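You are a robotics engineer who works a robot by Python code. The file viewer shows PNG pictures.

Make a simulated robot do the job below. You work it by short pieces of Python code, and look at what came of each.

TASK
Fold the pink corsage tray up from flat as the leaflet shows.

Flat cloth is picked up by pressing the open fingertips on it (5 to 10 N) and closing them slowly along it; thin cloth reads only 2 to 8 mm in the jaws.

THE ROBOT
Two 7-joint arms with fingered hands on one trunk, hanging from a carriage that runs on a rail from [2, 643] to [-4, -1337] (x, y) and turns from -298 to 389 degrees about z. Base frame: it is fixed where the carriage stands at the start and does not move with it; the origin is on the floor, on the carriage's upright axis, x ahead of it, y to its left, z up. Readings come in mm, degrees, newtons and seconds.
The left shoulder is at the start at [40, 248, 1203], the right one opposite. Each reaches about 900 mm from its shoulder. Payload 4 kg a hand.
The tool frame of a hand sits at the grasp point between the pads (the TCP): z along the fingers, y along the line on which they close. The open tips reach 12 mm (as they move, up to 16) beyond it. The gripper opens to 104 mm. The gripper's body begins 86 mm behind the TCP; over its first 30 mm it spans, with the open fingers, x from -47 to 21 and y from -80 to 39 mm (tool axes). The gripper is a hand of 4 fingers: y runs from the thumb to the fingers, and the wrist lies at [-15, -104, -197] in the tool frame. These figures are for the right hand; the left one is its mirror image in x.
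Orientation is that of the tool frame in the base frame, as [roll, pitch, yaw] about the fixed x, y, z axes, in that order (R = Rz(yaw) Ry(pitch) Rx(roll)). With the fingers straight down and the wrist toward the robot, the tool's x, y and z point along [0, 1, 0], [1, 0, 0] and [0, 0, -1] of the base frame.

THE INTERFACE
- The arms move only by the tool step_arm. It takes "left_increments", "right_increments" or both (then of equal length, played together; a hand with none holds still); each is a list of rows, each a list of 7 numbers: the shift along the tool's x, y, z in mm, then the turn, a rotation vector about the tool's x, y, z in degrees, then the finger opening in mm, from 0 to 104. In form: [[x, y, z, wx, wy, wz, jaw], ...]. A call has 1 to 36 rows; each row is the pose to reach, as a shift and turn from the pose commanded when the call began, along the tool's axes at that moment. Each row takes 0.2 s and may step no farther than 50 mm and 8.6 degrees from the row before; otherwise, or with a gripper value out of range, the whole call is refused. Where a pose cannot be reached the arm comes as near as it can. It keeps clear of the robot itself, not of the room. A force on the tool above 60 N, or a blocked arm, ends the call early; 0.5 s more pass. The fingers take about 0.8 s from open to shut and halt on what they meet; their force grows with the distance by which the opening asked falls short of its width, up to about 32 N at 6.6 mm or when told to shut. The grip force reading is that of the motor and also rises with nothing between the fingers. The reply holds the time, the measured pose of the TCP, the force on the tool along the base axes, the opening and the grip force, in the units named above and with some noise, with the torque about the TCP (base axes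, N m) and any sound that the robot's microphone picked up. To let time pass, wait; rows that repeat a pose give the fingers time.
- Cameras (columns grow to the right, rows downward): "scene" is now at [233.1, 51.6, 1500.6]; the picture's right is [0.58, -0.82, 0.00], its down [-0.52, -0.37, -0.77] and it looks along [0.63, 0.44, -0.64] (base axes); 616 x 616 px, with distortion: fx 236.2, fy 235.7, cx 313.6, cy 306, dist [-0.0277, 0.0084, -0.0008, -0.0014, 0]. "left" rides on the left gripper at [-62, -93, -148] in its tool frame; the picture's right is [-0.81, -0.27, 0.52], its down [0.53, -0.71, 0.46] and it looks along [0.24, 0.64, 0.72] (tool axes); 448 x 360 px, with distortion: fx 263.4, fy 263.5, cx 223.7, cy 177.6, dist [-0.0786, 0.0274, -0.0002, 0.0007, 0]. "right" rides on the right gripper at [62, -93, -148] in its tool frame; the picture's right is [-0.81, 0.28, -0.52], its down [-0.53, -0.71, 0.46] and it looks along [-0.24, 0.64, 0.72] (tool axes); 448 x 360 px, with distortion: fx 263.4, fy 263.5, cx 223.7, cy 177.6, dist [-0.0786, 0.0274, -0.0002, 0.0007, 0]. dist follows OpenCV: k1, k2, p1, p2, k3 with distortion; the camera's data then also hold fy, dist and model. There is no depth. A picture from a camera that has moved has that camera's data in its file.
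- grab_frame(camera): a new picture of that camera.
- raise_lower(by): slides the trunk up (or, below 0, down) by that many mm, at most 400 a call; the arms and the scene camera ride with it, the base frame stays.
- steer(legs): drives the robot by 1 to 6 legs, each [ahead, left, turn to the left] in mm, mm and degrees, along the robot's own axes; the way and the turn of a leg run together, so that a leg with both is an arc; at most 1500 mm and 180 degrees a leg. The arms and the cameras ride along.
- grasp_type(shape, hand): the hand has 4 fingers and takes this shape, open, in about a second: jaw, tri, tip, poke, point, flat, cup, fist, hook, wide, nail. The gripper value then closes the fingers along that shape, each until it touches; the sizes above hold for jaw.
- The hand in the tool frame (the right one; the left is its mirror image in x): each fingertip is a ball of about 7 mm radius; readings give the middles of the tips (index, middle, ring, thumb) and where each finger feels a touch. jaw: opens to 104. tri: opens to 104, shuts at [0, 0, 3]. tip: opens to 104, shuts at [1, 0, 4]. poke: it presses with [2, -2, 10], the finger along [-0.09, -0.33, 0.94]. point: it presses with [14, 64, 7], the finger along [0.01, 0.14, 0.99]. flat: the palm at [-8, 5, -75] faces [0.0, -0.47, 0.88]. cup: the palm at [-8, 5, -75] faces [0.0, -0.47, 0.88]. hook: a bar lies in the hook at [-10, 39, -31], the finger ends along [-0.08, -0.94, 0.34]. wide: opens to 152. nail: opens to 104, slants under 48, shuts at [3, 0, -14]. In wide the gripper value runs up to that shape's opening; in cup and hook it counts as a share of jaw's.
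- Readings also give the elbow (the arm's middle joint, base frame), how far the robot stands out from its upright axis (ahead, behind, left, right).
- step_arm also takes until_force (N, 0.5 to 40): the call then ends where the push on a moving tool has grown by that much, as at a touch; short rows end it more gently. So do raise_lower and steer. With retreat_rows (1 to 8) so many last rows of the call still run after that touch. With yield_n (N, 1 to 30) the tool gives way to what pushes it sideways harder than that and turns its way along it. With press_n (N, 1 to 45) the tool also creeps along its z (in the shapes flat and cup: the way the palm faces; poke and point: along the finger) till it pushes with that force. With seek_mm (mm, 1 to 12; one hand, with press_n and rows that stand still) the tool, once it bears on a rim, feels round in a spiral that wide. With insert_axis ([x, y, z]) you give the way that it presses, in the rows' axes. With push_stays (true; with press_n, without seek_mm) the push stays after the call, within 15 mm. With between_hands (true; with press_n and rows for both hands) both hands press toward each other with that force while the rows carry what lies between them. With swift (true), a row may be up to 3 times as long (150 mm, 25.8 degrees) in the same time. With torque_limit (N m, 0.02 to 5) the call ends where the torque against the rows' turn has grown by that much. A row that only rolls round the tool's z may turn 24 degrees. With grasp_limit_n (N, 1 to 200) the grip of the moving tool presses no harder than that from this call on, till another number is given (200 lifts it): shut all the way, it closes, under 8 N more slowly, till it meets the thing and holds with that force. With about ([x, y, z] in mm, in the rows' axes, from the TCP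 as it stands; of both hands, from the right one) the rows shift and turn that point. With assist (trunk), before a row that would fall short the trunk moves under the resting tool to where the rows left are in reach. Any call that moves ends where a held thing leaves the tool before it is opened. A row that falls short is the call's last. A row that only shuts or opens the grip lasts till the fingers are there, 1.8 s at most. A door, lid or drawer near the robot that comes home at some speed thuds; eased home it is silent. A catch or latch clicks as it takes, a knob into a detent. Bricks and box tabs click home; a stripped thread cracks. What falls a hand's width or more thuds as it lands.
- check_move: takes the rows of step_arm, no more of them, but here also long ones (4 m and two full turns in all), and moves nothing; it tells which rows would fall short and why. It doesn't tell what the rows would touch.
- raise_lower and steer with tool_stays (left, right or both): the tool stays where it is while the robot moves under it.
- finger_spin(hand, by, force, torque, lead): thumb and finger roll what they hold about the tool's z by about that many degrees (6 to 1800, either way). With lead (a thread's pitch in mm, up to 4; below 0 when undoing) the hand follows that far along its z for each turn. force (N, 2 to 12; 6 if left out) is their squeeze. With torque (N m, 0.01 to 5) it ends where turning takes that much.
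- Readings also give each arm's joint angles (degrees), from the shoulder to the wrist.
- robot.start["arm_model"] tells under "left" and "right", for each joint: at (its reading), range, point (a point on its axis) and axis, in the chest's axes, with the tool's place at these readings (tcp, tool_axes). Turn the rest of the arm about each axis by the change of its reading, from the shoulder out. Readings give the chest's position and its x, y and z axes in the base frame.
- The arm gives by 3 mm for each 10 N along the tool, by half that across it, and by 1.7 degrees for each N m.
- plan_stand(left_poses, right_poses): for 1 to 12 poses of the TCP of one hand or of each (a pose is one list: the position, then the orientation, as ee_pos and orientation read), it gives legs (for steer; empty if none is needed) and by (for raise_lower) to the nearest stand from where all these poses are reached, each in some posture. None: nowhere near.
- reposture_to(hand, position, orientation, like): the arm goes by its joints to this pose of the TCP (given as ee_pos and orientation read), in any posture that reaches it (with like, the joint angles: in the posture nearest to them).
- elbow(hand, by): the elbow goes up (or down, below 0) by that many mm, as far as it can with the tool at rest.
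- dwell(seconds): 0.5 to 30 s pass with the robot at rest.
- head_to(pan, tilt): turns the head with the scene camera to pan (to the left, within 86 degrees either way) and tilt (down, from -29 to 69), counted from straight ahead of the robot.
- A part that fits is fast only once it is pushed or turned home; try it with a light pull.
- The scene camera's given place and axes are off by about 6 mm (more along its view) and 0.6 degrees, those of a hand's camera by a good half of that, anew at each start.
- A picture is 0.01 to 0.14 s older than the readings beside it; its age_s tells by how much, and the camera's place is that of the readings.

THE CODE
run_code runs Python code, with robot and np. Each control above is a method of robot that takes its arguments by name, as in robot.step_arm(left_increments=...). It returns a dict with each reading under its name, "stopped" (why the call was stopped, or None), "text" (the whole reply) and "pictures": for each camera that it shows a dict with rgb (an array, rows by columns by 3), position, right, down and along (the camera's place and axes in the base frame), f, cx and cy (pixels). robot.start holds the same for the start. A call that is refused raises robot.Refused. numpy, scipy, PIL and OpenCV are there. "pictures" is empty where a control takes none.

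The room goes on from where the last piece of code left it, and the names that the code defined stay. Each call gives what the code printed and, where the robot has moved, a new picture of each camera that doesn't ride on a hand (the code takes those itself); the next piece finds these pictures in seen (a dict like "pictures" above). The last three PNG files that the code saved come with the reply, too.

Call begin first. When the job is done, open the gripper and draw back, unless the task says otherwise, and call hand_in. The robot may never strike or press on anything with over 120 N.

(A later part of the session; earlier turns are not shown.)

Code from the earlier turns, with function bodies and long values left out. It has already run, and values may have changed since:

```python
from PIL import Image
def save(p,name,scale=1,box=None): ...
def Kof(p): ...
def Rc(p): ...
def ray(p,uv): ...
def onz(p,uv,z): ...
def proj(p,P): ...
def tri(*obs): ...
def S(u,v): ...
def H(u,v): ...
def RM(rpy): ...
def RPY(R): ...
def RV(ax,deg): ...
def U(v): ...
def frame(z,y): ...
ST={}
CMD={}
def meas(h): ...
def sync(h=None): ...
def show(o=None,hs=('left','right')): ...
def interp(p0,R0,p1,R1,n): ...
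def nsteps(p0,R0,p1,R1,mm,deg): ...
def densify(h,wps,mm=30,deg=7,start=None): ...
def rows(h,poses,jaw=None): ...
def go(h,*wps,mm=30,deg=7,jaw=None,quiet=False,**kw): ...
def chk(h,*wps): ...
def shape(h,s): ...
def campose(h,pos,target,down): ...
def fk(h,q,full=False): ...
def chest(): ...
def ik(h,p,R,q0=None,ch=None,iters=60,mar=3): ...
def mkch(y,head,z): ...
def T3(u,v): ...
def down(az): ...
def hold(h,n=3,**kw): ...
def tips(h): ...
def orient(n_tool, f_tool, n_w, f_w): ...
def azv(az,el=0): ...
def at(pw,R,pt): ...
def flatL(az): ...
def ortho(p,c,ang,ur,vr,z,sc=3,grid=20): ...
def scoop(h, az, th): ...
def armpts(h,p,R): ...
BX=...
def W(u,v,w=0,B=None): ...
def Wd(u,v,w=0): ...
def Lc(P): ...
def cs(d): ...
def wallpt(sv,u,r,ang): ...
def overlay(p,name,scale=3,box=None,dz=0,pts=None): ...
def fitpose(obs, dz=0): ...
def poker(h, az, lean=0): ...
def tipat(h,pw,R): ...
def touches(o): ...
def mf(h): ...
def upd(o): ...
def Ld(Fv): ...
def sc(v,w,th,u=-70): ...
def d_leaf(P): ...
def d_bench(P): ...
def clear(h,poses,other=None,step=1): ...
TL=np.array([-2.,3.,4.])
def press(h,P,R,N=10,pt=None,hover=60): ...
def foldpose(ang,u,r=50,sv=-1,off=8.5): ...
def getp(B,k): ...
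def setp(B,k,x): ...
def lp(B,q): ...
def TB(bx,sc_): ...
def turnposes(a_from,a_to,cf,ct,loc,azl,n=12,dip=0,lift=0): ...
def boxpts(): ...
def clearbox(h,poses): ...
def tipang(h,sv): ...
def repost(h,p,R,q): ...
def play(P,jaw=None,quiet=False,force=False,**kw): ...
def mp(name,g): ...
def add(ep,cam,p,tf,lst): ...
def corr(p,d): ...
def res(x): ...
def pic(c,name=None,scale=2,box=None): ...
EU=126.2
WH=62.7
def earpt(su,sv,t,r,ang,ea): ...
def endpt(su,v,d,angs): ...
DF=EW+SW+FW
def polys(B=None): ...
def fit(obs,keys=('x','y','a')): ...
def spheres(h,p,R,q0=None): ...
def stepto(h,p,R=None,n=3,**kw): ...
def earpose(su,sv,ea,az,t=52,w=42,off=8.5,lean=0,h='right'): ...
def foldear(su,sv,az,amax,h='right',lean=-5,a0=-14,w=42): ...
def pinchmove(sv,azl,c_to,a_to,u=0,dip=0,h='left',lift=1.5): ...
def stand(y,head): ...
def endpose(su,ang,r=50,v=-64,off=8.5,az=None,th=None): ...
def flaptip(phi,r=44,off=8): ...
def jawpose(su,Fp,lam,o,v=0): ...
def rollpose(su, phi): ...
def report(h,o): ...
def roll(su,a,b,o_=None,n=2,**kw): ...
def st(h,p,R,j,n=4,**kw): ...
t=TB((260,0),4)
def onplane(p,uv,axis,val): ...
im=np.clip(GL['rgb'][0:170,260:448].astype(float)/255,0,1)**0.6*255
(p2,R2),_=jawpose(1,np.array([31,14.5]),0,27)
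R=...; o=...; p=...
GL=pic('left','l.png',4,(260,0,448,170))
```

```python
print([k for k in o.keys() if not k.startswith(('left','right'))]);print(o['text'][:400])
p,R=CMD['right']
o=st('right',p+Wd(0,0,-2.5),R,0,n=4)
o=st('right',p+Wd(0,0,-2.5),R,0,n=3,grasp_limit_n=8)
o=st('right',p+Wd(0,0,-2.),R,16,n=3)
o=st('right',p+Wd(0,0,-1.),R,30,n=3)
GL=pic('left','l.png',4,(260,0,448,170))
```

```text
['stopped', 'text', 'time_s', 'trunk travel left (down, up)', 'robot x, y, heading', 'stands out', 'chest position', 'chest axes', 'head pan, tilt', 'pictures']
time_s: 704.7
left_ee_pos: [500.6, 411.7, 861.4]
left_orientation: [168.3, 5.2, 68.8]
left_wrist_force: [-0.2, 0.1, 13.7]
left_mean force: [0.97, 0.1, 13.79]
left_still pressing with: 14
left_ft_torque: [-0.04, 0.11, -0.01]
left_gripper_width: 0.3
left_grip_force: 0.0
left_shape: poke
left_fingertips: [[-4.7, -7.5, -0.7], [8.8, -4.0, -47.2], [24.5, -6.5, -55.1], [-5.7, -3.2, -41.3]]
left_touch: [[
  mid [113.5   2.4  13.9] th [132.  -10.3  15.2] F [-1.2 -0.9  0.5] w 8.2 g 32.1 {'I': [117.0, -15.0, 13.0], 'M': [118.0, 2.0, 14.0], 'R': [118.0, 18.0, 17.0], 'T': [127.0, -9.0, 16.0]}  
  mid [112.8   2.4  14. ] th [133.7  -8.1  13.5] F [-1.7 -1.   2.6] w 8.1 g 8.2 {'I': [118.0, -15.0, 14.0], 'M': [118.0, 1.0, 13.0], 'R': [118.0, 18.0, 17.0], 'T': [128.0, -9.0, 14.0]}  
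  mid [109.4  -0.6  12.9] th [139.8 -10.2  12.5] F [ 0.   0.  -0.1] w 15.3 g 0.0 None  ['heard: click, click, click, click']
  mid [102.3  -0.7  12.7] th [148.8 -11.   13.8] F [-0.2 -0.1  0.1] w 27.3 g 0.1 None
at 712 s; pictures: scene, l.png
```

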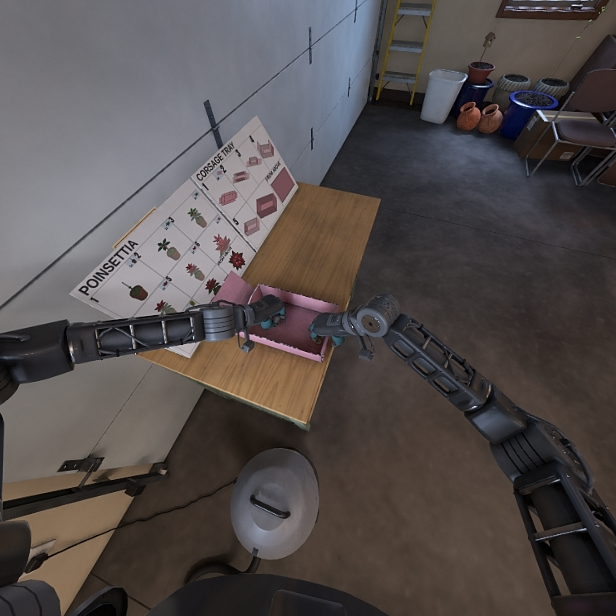

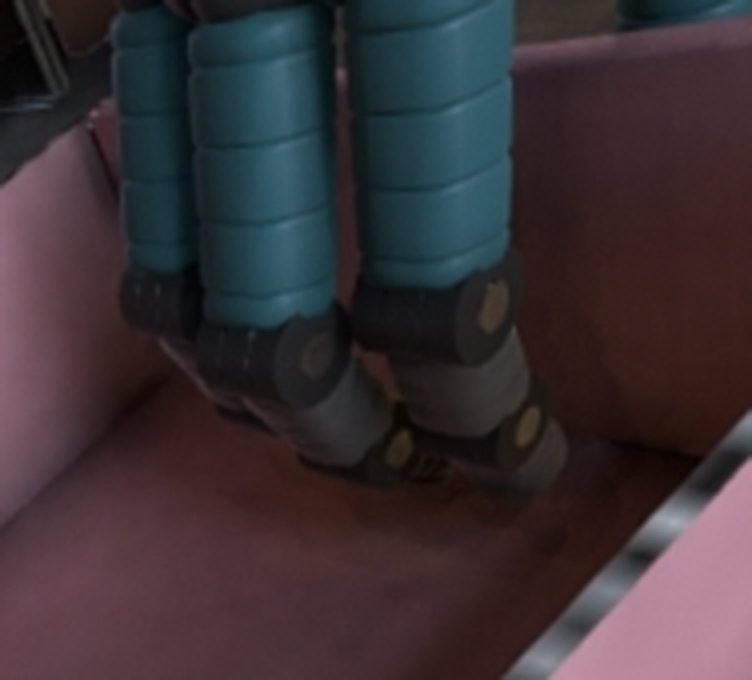

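```python
p,R=CMD['right'];o=go('right',(p+[0,0,90],None),mm=10,until_force=4,quiet=True);report('right',o)
GL=pic('left');
im=np.clip(GL['rgb'][0:170,260:448].astype(float)/255,0,1)**0.6*255
Image.fromarray(im.astype('u1')).resize((188*6,170*6),Image.LANCZOS).save('b.png')
go('right',([540,60,1000],None),quiet=True)
sync('left');p,R=CMD['left'];o=go('left',(p+[0,0,130],None),quiet=True);report('left',o)
shape('left','jaw');sync()
go('left',([430,390,1020],down(-25)),jaw=104,quiet=True)
BX['end'][1]=[90,90,90]
GL=pic('left');overlay(GL,'l.png',3)
Sc=pic('scene');bx=overlay(Sc,'a.png',5,True);print(bx)
```

```text
mid [ 99.    1.9 102.4] th [145.5  -8.4 103.5] F [0.6 0.2 0. ] w 27.3 g 0.1 None  
  mid [-44.7   0.1 177. ] th [-29.6  -3.5 172.4] F [-0.4 -0.1  0.1] w 0.3 g 0.1 None  
left jaw [[-4.3, 56.6, 4.0], [11.0, 52.0, 3.7], [26.0, 50.8, 1.9], [-0.2, -57.7, 1.7]] 94.0
(179, 245, 362, 388)
at 722 s; pictures: scene, b.png, l.png, a.png
```

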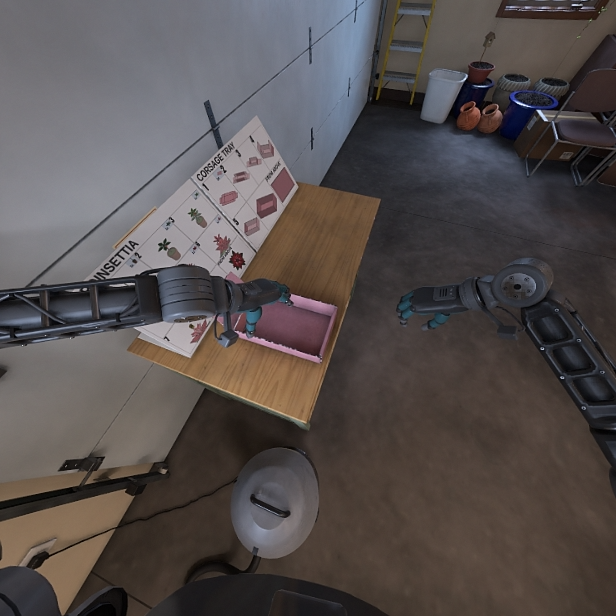

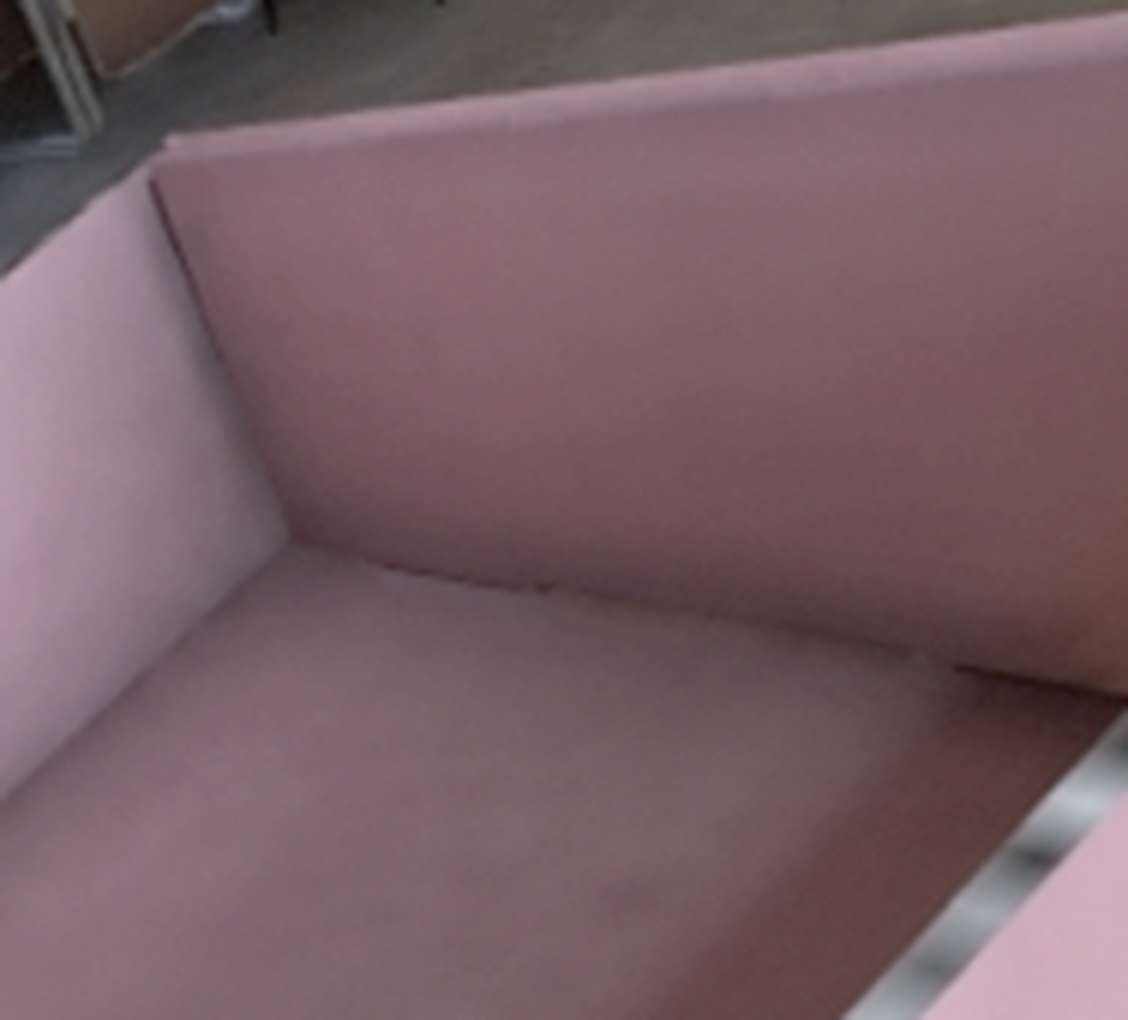

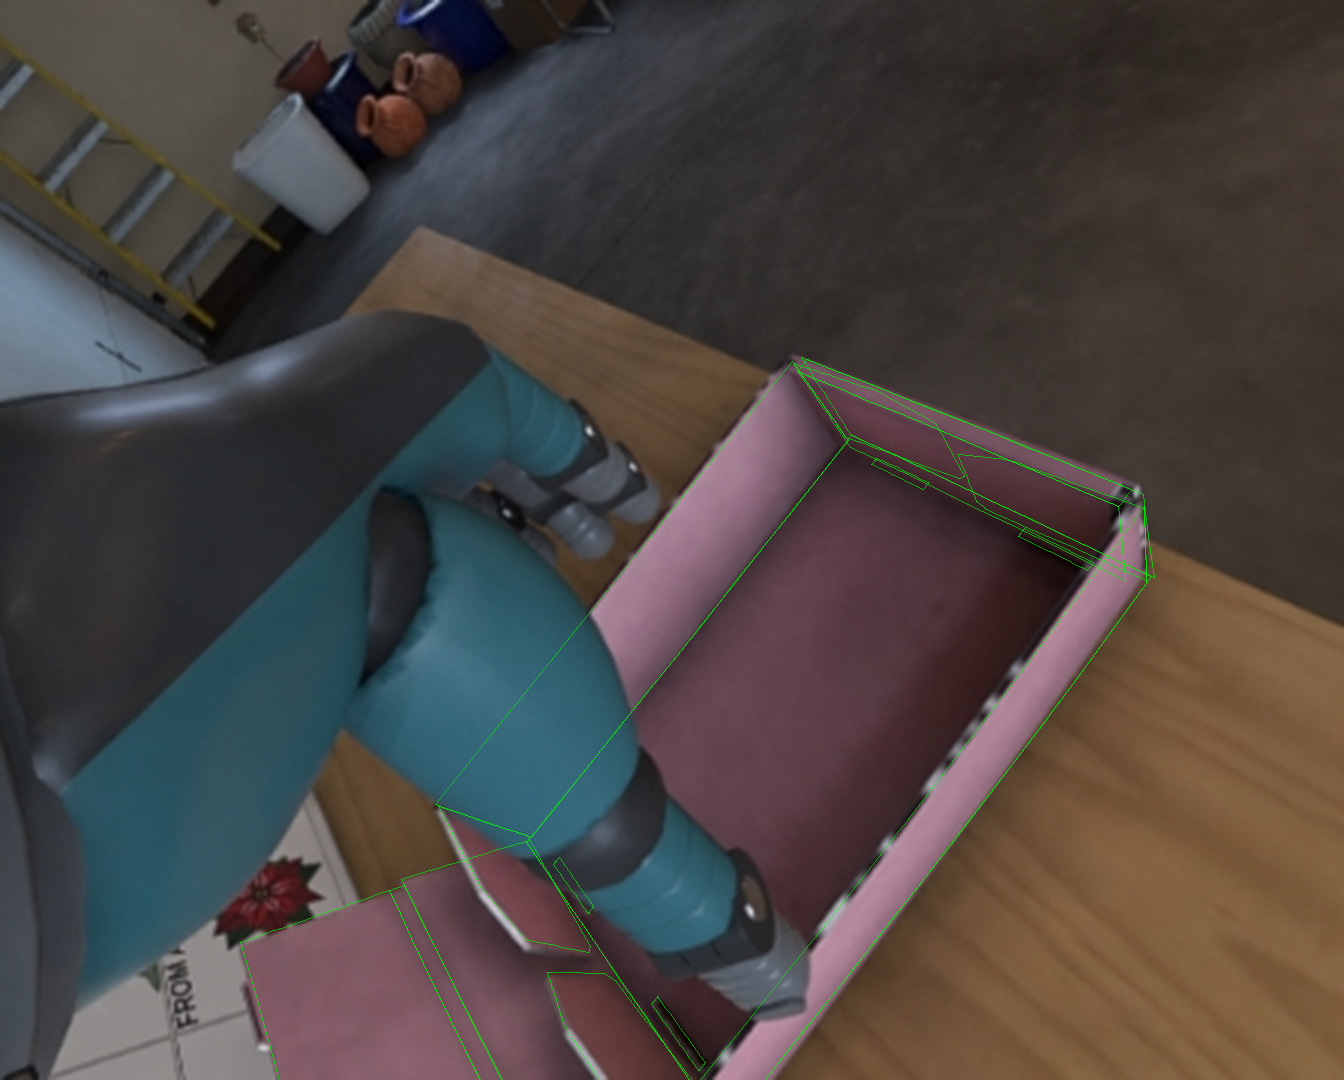

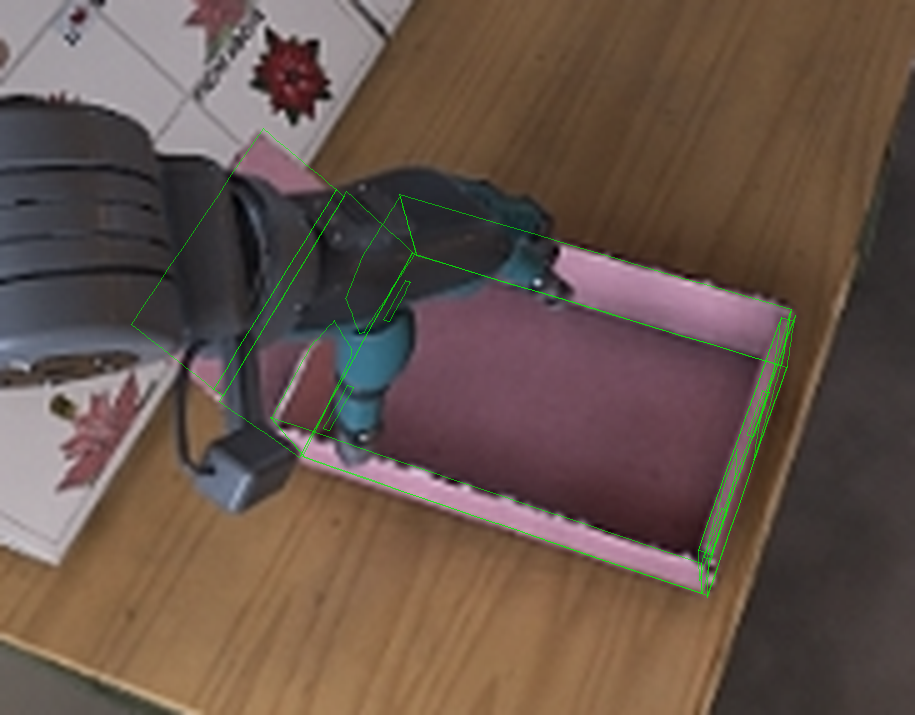

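```python
BX['wall']={1:88,-1:88}
pinchmove(1,87,[490,372],0,u=0)
pinchmove(-1,-93,[490,385],90,u=0)
go('left',([430,390,1020],down(-25)),jaw=104,quiet=True)
# relabel so that the working end is again su=+1
BX['a']=-90;BX['end']={1:[57,0,0],-1:[90,90,90]};BX['ear']={k:90 for k in BX['ear']}
GL=pic('left');overlay(GL,'l.png',3)
Sc=pic('scene');bx=overlay(Sc,'a.png',5,True);print(bx)
```

```text
left {'leaf': (104, 'tip', 20), 'bench': (98, 'palm', 0), 'wall': (206, 'upper', 2), 'arm': (208, 'cam/palm', 12), 'ik': (0, '', 22)} q [  87.   34. -108.   99.   59.  -98.  138.]
left [489.9, 451.0, 899.2] [-180.0, 0.3, 169.3] F [-0.9, -0.7, -0.7] w 0.1 g 15.1 el [248.0, 612.1, 1206.5]
  > left_touch: [[-6.8, 0.5, 4.6], [10.3, -1.8, 2.0], [26.0, -5.2, 0.5], [0.2, -3.4, 2.6]]
left {'leaf': (120, 'upper', 2), 'bench': (98, 'palm', 0), 'wall': (230, 'upper', 10), 'arm': (160, 'palm/tip', 0), 'ik': (0, '', 22)} q [ 109.   31. -137.   98.   58.  -28.   72.]
left [566.8, 386.4, 896.6] [-179.8, -0.1, 79.2] F [-0.1, 0.3, -0.3] w 0.0 g 14.9 el [227.6, 633.1, 1244.2]
  > left_touch: [[-7.1, -0.7, 3.6], [11.1, -3.2, 2.3], [26.2, -5.3, -0.2], [0.3, -4.4, 2.6]]
(206, 258, 388, 388)
at 761 s; pictures: scene, l.png, a.png
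```

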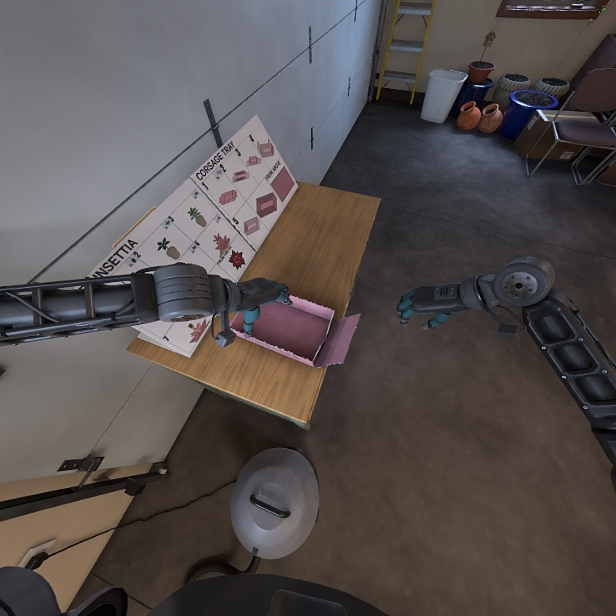

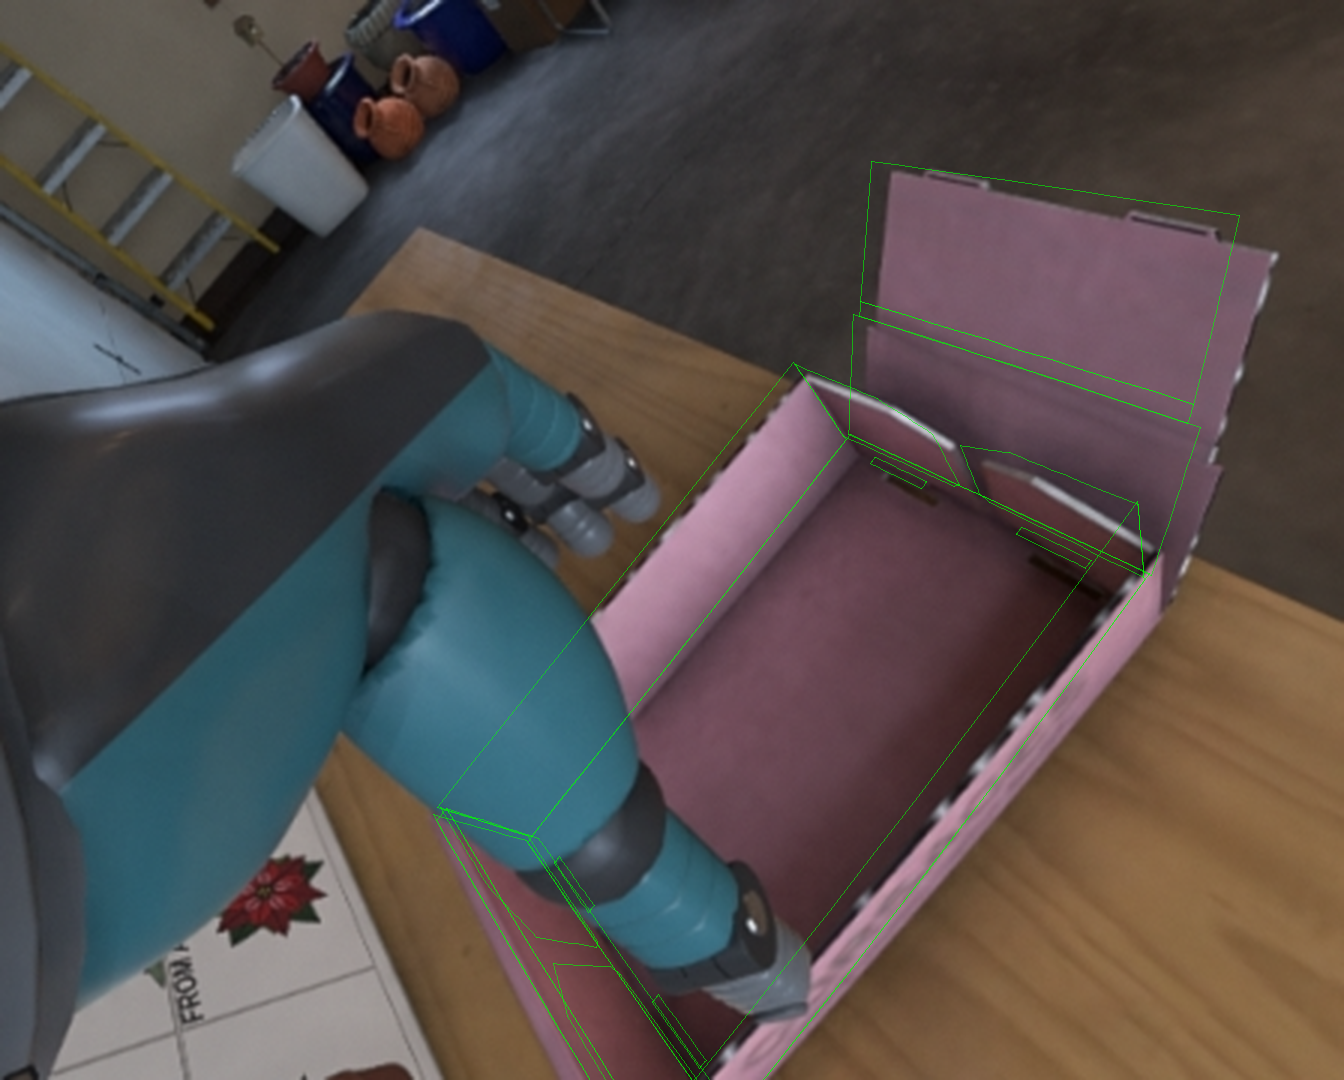

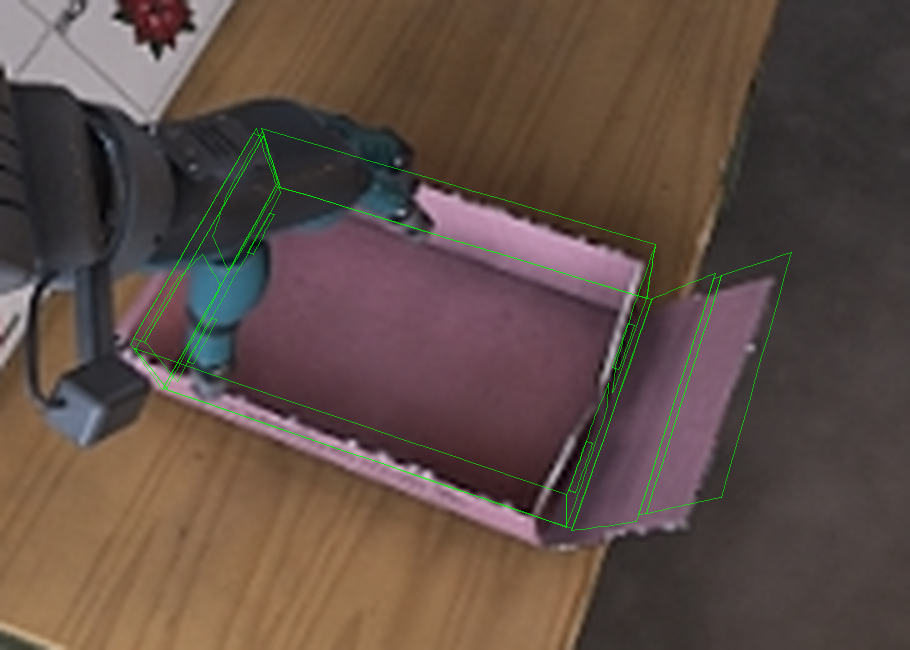

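```python
t=TB(bx,5)
fit([(GL,T3(911,490),(122.4,40.7,0)),(GL,T3(1066,578),(122.4,-40.7,0)),(GL,T3(805,376),('w',1,EU,WH)),(GL,T3(1159,553),('w',-1,EU,WH)),(GL,T3(890,172),('n',1,71,DF)),(GL,T3(1276,256),('n',1,-71,DF)),
     (GL,T3(954,447),('e',1,1,72,46)),(GL,T3(983,464),('e',1,-1,72,46)),(Sc,t(643,263),('w',1,EU,WH)),(Sc,t(533,517),('w',-1,EU,WH)),(Sc,t(120,338),('w',-1,-EU,WH)),(Sc,t(773,275),('n',1,71,DF))],
    ('x','y','a',('w',1),('w',-1),('n',1,0),('e',1,1),('e',1,-1)))
overlay(GL,'l.png',3)
```

```text
{'x': 485.1, 'y': 392.4, 'a': -93.3, ('w', 1): 87.5, ('w', -1): 85.9, ('n', 1, 0): 58.3, ('e', 1, 1): 85.8, ('e', 1, -1): 87.1} res [0.2 0.7 1.4 0.5 1.  0.7 0.  0.  1.  1.3 1.4 0.6]
at 761 s; pictures: l.png
```

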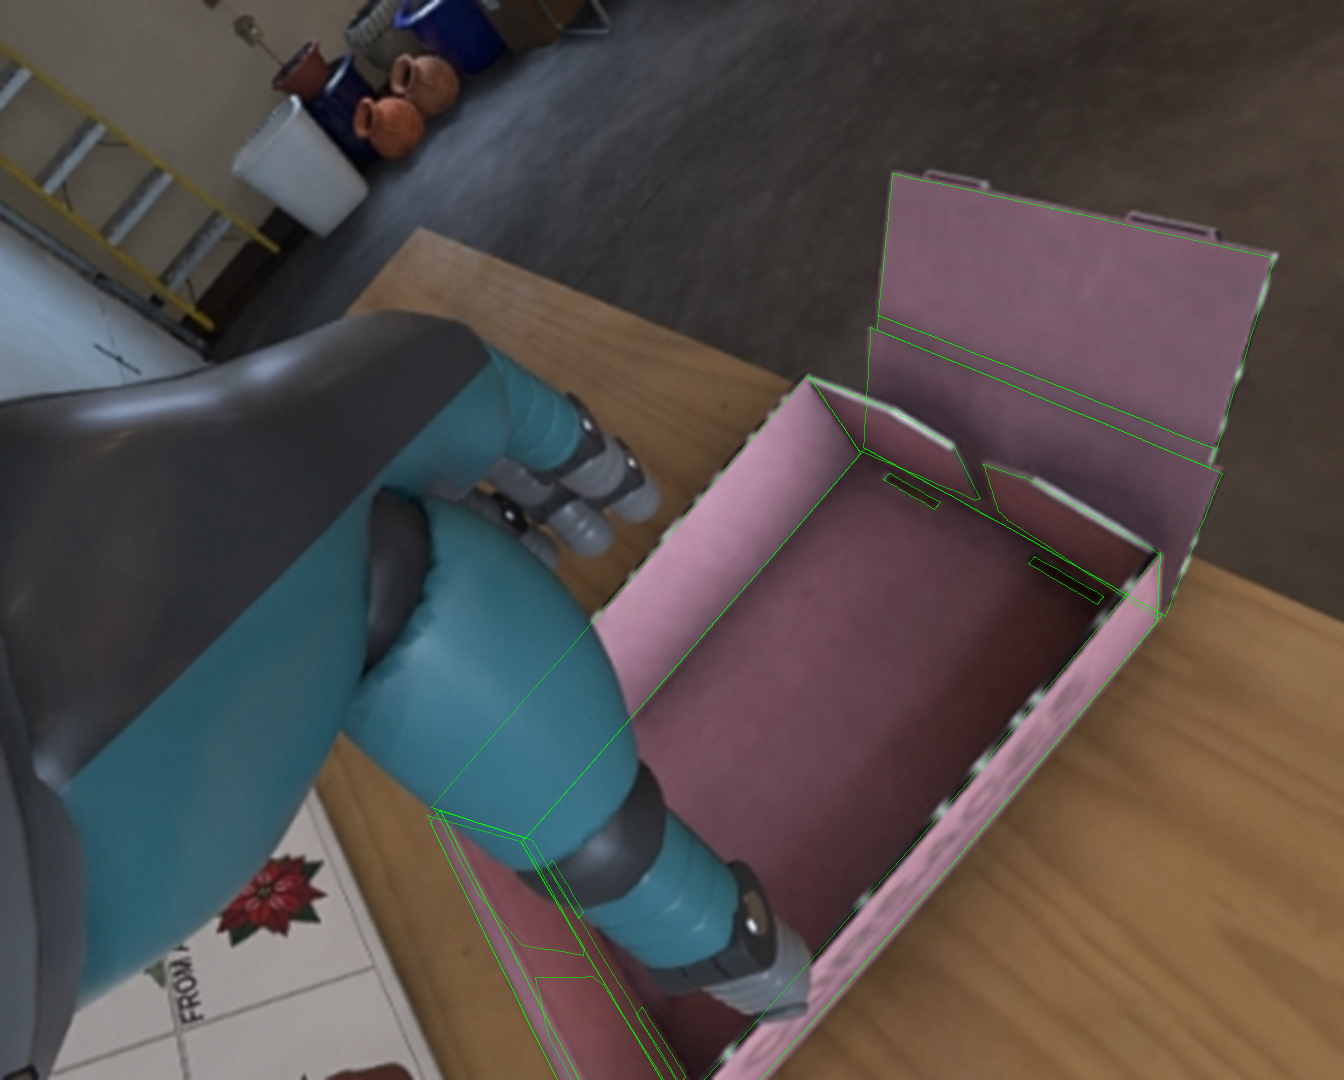

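```python
shape('left','poke')
Rl=poker('left',-22,-5);PL=at(W(-25,12,8),Rl,TL)
clear('left',[PL]);clearbox('left',[PL])
(p,R),o_=rollpose(1,-45);ps=p+[0,-40,0]
sync();go('right',([520,40,950],R),(ps,R),jaw=56,grasp_limit_n=20);print(ST['right_joint angles'])
sync()
PP=[rollpose(1,ph) for ph in range(-40,181,10)]
tx=robot.check_move(right_increments=rows('right',[x[0] for x in PP],[float(x[1]) for x in PP]))['text'];print(tx);assert 'short' not in tx
press('left',W(-25,12,0),Rl,14,TL,90);print(ST['left_fingertips'])
GL=pic('left');overlay(GL,'b.png',2)
sync('right');go('right',rollpose(1,-45)[0],quiet=True);sync('right')
a=-45
for b in (-30,-15,0,15,30,45,60,75,90):
    o=roll(1,a,b,56);a=b
    if o['stopped'] or np.linalg.norm(mf('right'))>8: break
BX['end'][1]=[90,a/2,a/2]
GL=pic('left');overlay(GL,'l.png',2)
G=pic('right');overlay(G,'r.png',2)
```

```text
left poke [[-1.0, 6.9, 4.7], [8.9, -3.8, -44.7], [25.2, -5.7, -52.0], [-10.0, 0.4, -38.3]] 0.2
left {'leaf': (91, 'fore', 0), 'bench': (28, 'thumbknuckle', 0), 'wall': (140, 'upper', 0), 'arm': (323, 'palm/tip', 0), 'ik': (0, '', 0)} q [  81.   61. -114.  109.   27.  -17.   62.]
left box clearance (23, 'thumb', 0)
right [459.8, 122.9, 900.9] [107.7, -0.1, 176.6] F [-0.2, 0.9, -0.4] w 54.8 g 0.1 el [132.9, -200.7, 937.4]
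[-0.2, 22.8, -11.4, 86.5, 136.0, -71.5, -105.6]
every row is in reach
right fingertips at the last pose, as now bent (base frame): [[464.0, 301.0, 872.0], [481.0, 300.0, 872.0], [498.0, 300.0, 876.0], [465.0, 230.0, 879.0]]
left holds at [-25.8  12.1   6. ] F [ 0.2  0.1 11.3]
[[-3.0, -0.6, 2.8], [8.2, -2.0, -46.4], [25.0, -6.8, -55.0], [-6.0, -2.9, -40.5]]
-30  mid [194.3  -0.1  97.2] th [217.4 -11.2  31. ] F [ 0.1  0.3 -0.1] w 54.8 g 0.0 None  
-15  mid [166.1  -1.1 111.2] th [189.2 -12.1  45. ] F [ 0.2 -0.  -0. ] w 54.3 g 0.1 None  
0  mid [137.1  -0.7 111.9] th [160.1 -11.8  45.7] F [0.6 0.  0.3] w 56.4 g 0.1 {'I': [130.0, -23.0, 111.0]}  
15  mid [123.6   0.2 114.3] th [151.3 -11.4  48.9] F [ 1.1 -0.2  0.4] w 57.0 g 0.0 {'I': [116.0, -21.0, 112.0]}  
30  mid [111.7  -2.  110.7] th [143.9 -12.6  48.8] F [ 1.8 -0.4  0.9] w 57.0 g 0.0 {'I': [104.0, -23.0, 110.0], 'M': [105.0, -3.0, 108.0]}  
45  mid [ 99.1  -0.9 105.3] th [136.  -11.7  46.1] F [2.2 0.1 1.3] w 57.0 g 0.0 {'M': [92.0, 1.0, 101.0]}  
60  mid [88.9 -2.3 97.3] th [134.6 -13.2  44.7] F [ 2.  -0.4  1.8] w 56.7 g 0.3 {'M': [82.0, -2.0, 93.0]}  
75  mid [82.3 -0.2 89.3] th [138.  -11.5  44.2] F [ 0.8 -0.1  2.3] w 57.0 g 0.0 {'M': [79.0, 1.0, 83.0]}  
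90  mid [77.9 -2.2 76.7] th [138.1 -13.   41.8] F [ 0.6 -0.   2. ] w 56.0 g 0.1 {'M': [75.0, 0.0, 69.0]}
at 792 s; pictures: scene, b.png, l.png, r.png
```

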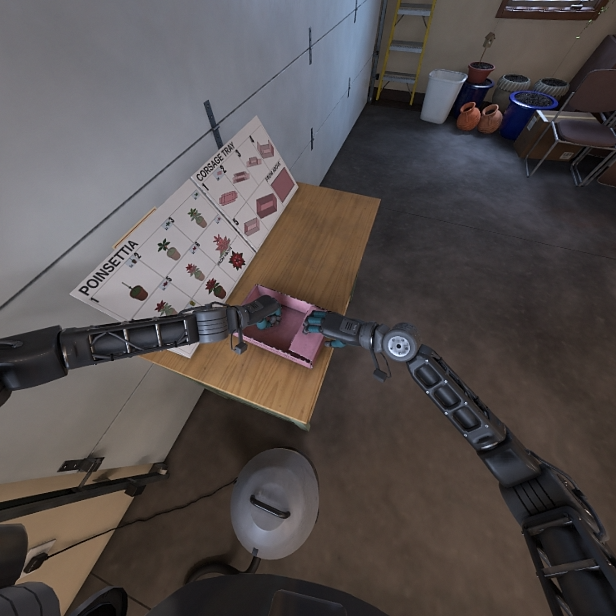

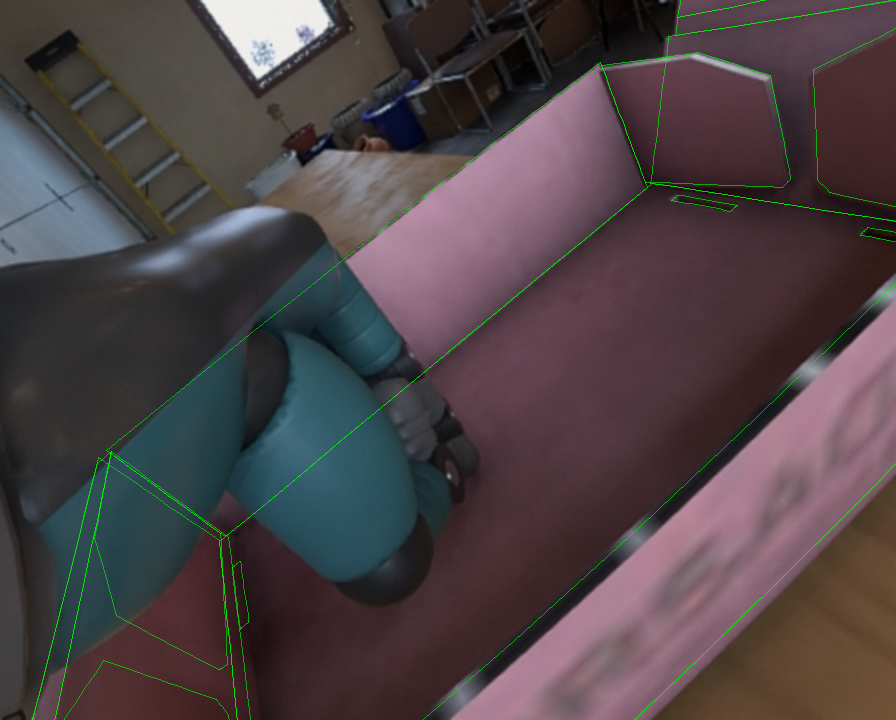

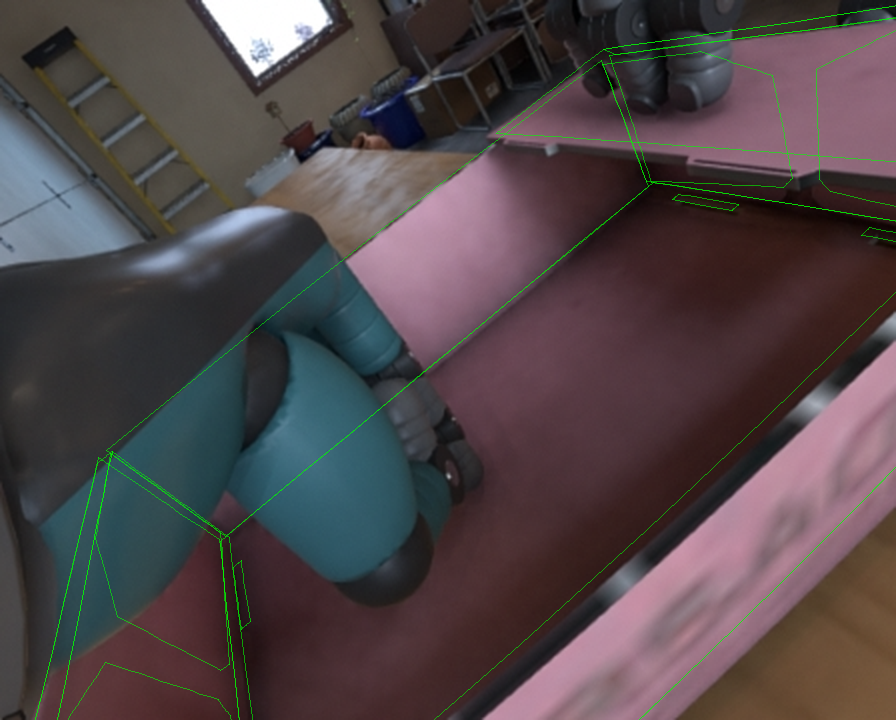

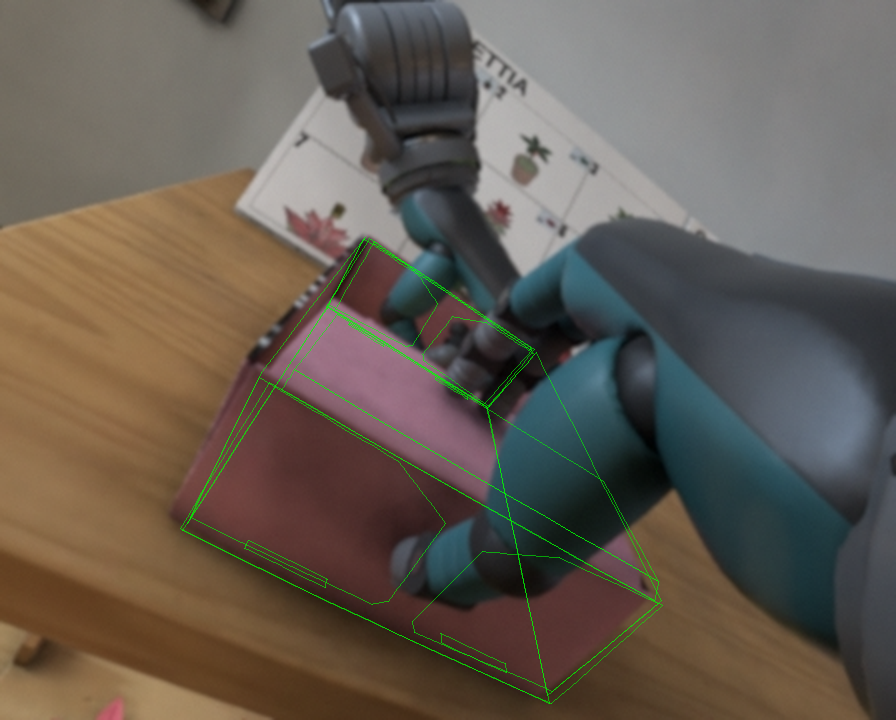

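```python
BX['c']=W(-5,-1)[:2]
o=roll(1,88,92,52,n=3);a=92
for b,oo in ((105,47),(120,42),(135,36),(150,28)):
    o=roll(1,a,b,oo,n=3);a=b
    if o['stopped'] or np.linalg.norm(mf('right'))>9: break
BX['end'][1]=[90,a/2,a/2]
GL=pic('left');overlay(GL,'l.png',2)
G=pic('right');overlay(G,'r.png',2)
```

```text
92  mid [77.5  0.1 75.4] th [137.4 -11.5  43. ] F [1.7 0.2 1.6] w 52.7 g 0.2 {'M': [75.0, 1.0, 68.0]}  
105  mid [78.1 -0.4 63.1] th [135.9 -11.3  39.3] F [ 4.6 -0.3  3.9] w 46.1 g 0.8 {'M': [76.0, 1.0, 55.0], 'T': [130.0, -12.0, 39.0]}  
120  mid [79.3 -0.6 50.7] th [135.2 -11.7  36.4] F [2.9 0.6 3.8] w 42.8 g 2.7 {'I': [83.0, -19.0, 46.0], 'M': [80.0, 2.0, 44.0], 'T': [129.0, -12.0, 36.0]}  
135  mid [85.5 -1.1 42.7] th [134.8 -12.6  36.9] F [1.1 0.  3.2] w 36.7 g 5.1 {'I': [89.0, -18.0, 38.0], 'M': [85.0, 0.0, 35.0], 'T': [129.0, -12.0, 37.0]}  
150  mid [98.3 -2.9 33.8] th [134.6 -12.4  32.3] F [ 2.9 -0.4  3.8] w 28.0 g 9.7 {'I': [103.0, -18.0, 30.0], 'M': [103.0, -3.0, 31.0], 'T': [130.0, -12.0, 33.0]}
at 801 s; pictures: scene, l.png, r.png
```

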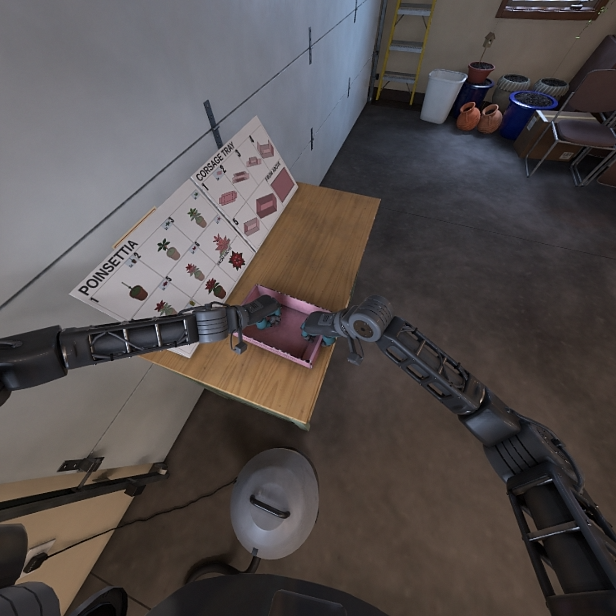

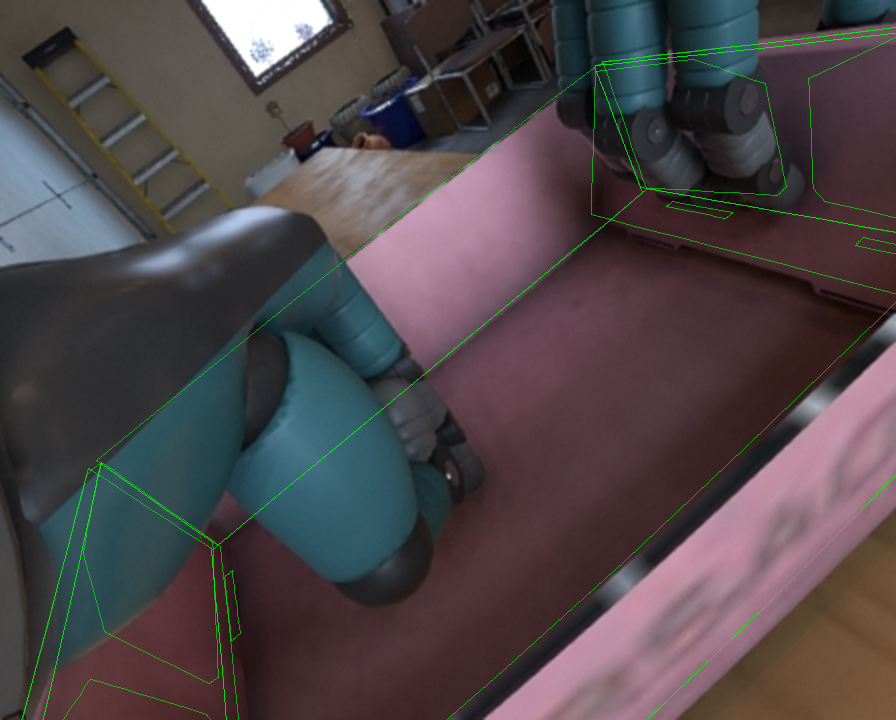

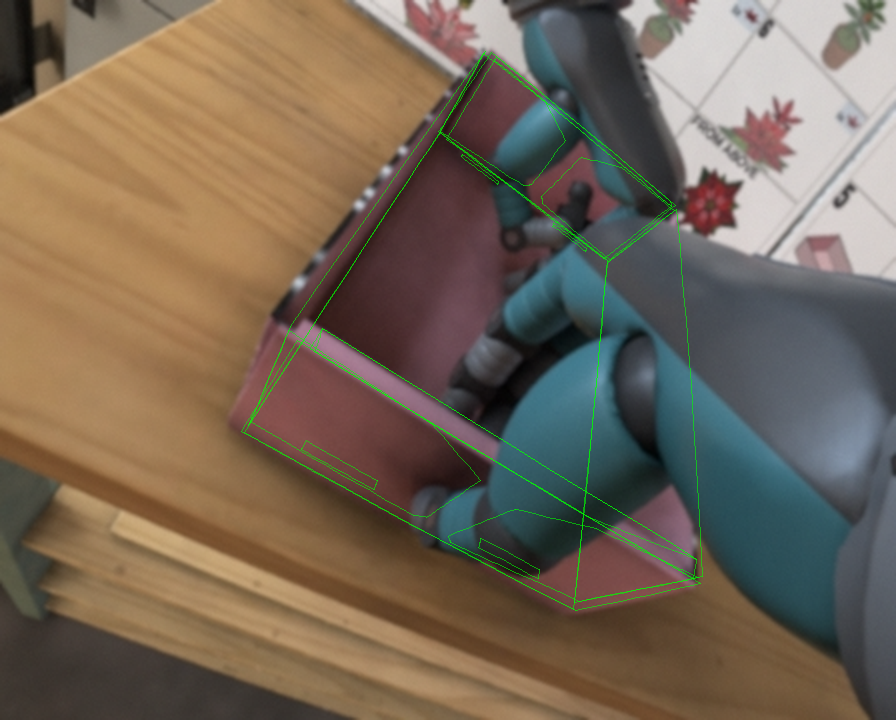

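```python
(p2,R2),_=jawpose(1,np.array([33.5,15.5]),0,28)
o=st('right',p2,R2,28,n=2)
o=st('right',p2+Wd(3,0,0.5),R2,0,n=4,grasp_limit_n=20)
for k in range(4):
    if ST['right_gripper_width']<10.5: break
    p,R=CMD['right'];f=Ld(mf('right'))
    o=st('right',p+Wd(1.5+np.clip(f[0]*0.4,-1,1),0,np.clip((f[2]+2)*0.4,-1.5,2)),R,0,n=4,grasp_limit_n=[20,24,28,32][k])
GL=pic('left','l.png',4,(260,0,448,170))
```

```text
mid [96.9 -1.4 16.7] th [135.2 -12.8  17.8] F [-0.7 -0.4  1.7] w 28.5 g 4.8 {'I': [101.0, -19.0, 15.0], 'M': [102.0, -0.0, 15.0], 'T': [130.0, -12.0, 19.0]}  
  mid [100.9  -2.4  17.4] th [134.9 -13.2  19.1] F [0.3 1.4 1.5] w 21.3 g 20.2 {'I': [105.0, -19.0, 16.0], 'M': [104.0, -2.0, 15.0], 'R': [107.0, 15.0, 19.0], 'T': [130.0, -13.0, 19.0]}  
  mid [101.4  -2.3  17.2] th [135.4 -13.   18.8] F [-1.8  1.4 -0.1] w 21.2 g 19.5 {'I': [105.0, -19.0, 15.0], 'M': [106.0, -2.0, 15.0], 'R': [107.0, 16.0, 19.0], 'T': [130.0, -13.0, 18.0]}  
  mid [107.5  -3.1  16.7] th [134.5 -13.4  18.1] F [1.5 0.7 0. ] w 15.8 g 24.4 {'I': [112.0, -21.0, 16.0], 'M': [112.0, -3.0, 15.0], 'R': [114.0, 14.0, 19.0], 'T': [130.0, -13.0, 18.0]}  
  mid [116.6  -3.   17.1] th [134.6 -14.5  18.2] F [ 4.  -0.5 -0.1] w 10.3 g 27.9 {'I': [120.0, -21.0, 16.0], 'M': [121.0, -3.0, 17.0], 'R': [121.0, 12.0, 20.0], 'T': [130.0, -14.0, 19.0]}
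at 808 s; pictures: scene, l.png
```

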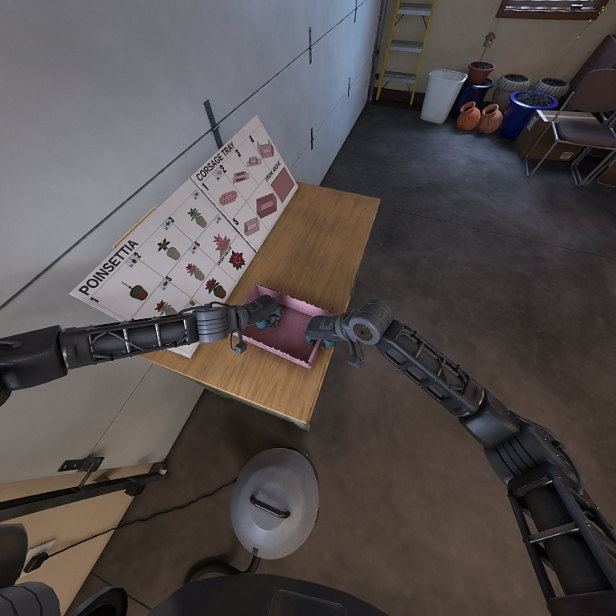

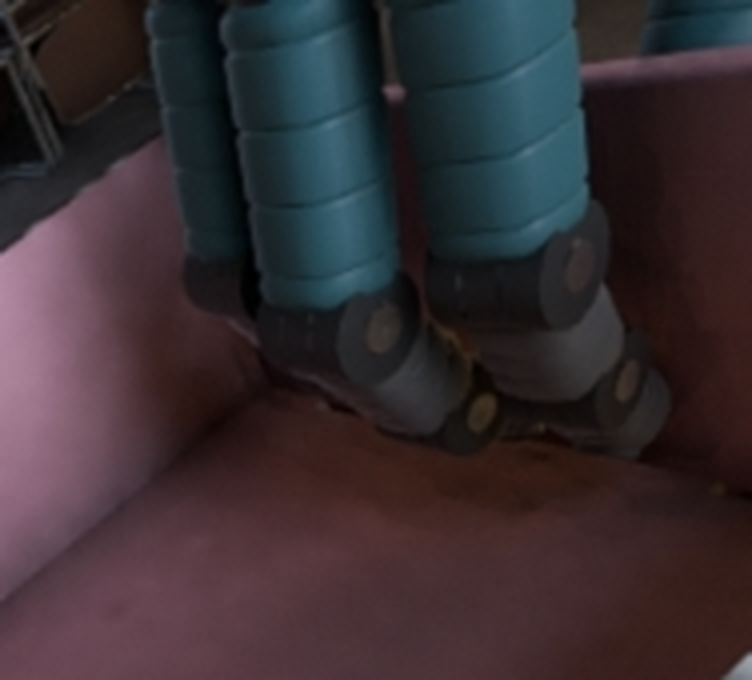

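```python
p,R=CMD['right']
o=st('right',p+Wd(1.5,0,0),R,0,n=4,grasp_limit_n=32)
p,R=CMD['right']
o=st('right',p+Wd(0,0,-1),R,0,n=3,grasp_limit_n=8)
o=st('right',p+Wd(0,0,-1),R,16,n=3)
o=st('right',p+Wd(0,0,0),R,30,n=3)
p,R=CMD['right'];o=go('right',(p+[0,0,90],None),mm=10,until_force=4,quiet=True);report('right',o)
GL=pic('left');
im=np.clip(GL['rgb'][0:170,260:448].astype(float)/255,0,1)**0.6*255
Image.fromarray(im.astype('u1')).resize((188*6,170*6),Image.LANCZOS).save('b.png')
```

```text
mid [115.9  -3.3  21.5] th [134.3 -13.6  22.4] F [ 0.6 -0.5 -0.1] w 7.7 g 31.6 {'I': [121.0, -19.0, 21.0], 'M': [120.0, -3.0, 21.0], 'R': [121.0, 15.0, 25.0], 'T': [130.0, -13.0, 23.0]}  
  mid [117.   -1.   21.2] th [136.3 -11.7  21.2] F [-1.5 -0.3  0.2] w 6.4 g 7.7 {'I': [121.0, -20.0, 20.0], 'M': [121.0, -3.0, 21.0], 'R': [121.0, 14.0, 23.0], 'T': [130.0, -12.0, 21.0]}  
  mid [111.3  -2.4  17.9] th [142.5 -13.   19.7] F [-0.3  0.1 -0.4] w 17.2 g 0.1 None  ['heard: click, click, click, click']
  mid [103.   -1.9  18.9] th [148.6 -12.1  20.6] F [ 0.1 -0.   0. ] w 30.0 g 0.0 None  
  mid [103.5  -0.9 107.8] th [149.1 -11.  109.5] F [-0.3 -0.4  0.4] w 30.0 g 0.1 None
at 820 s; pictures: scene, b.png
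```

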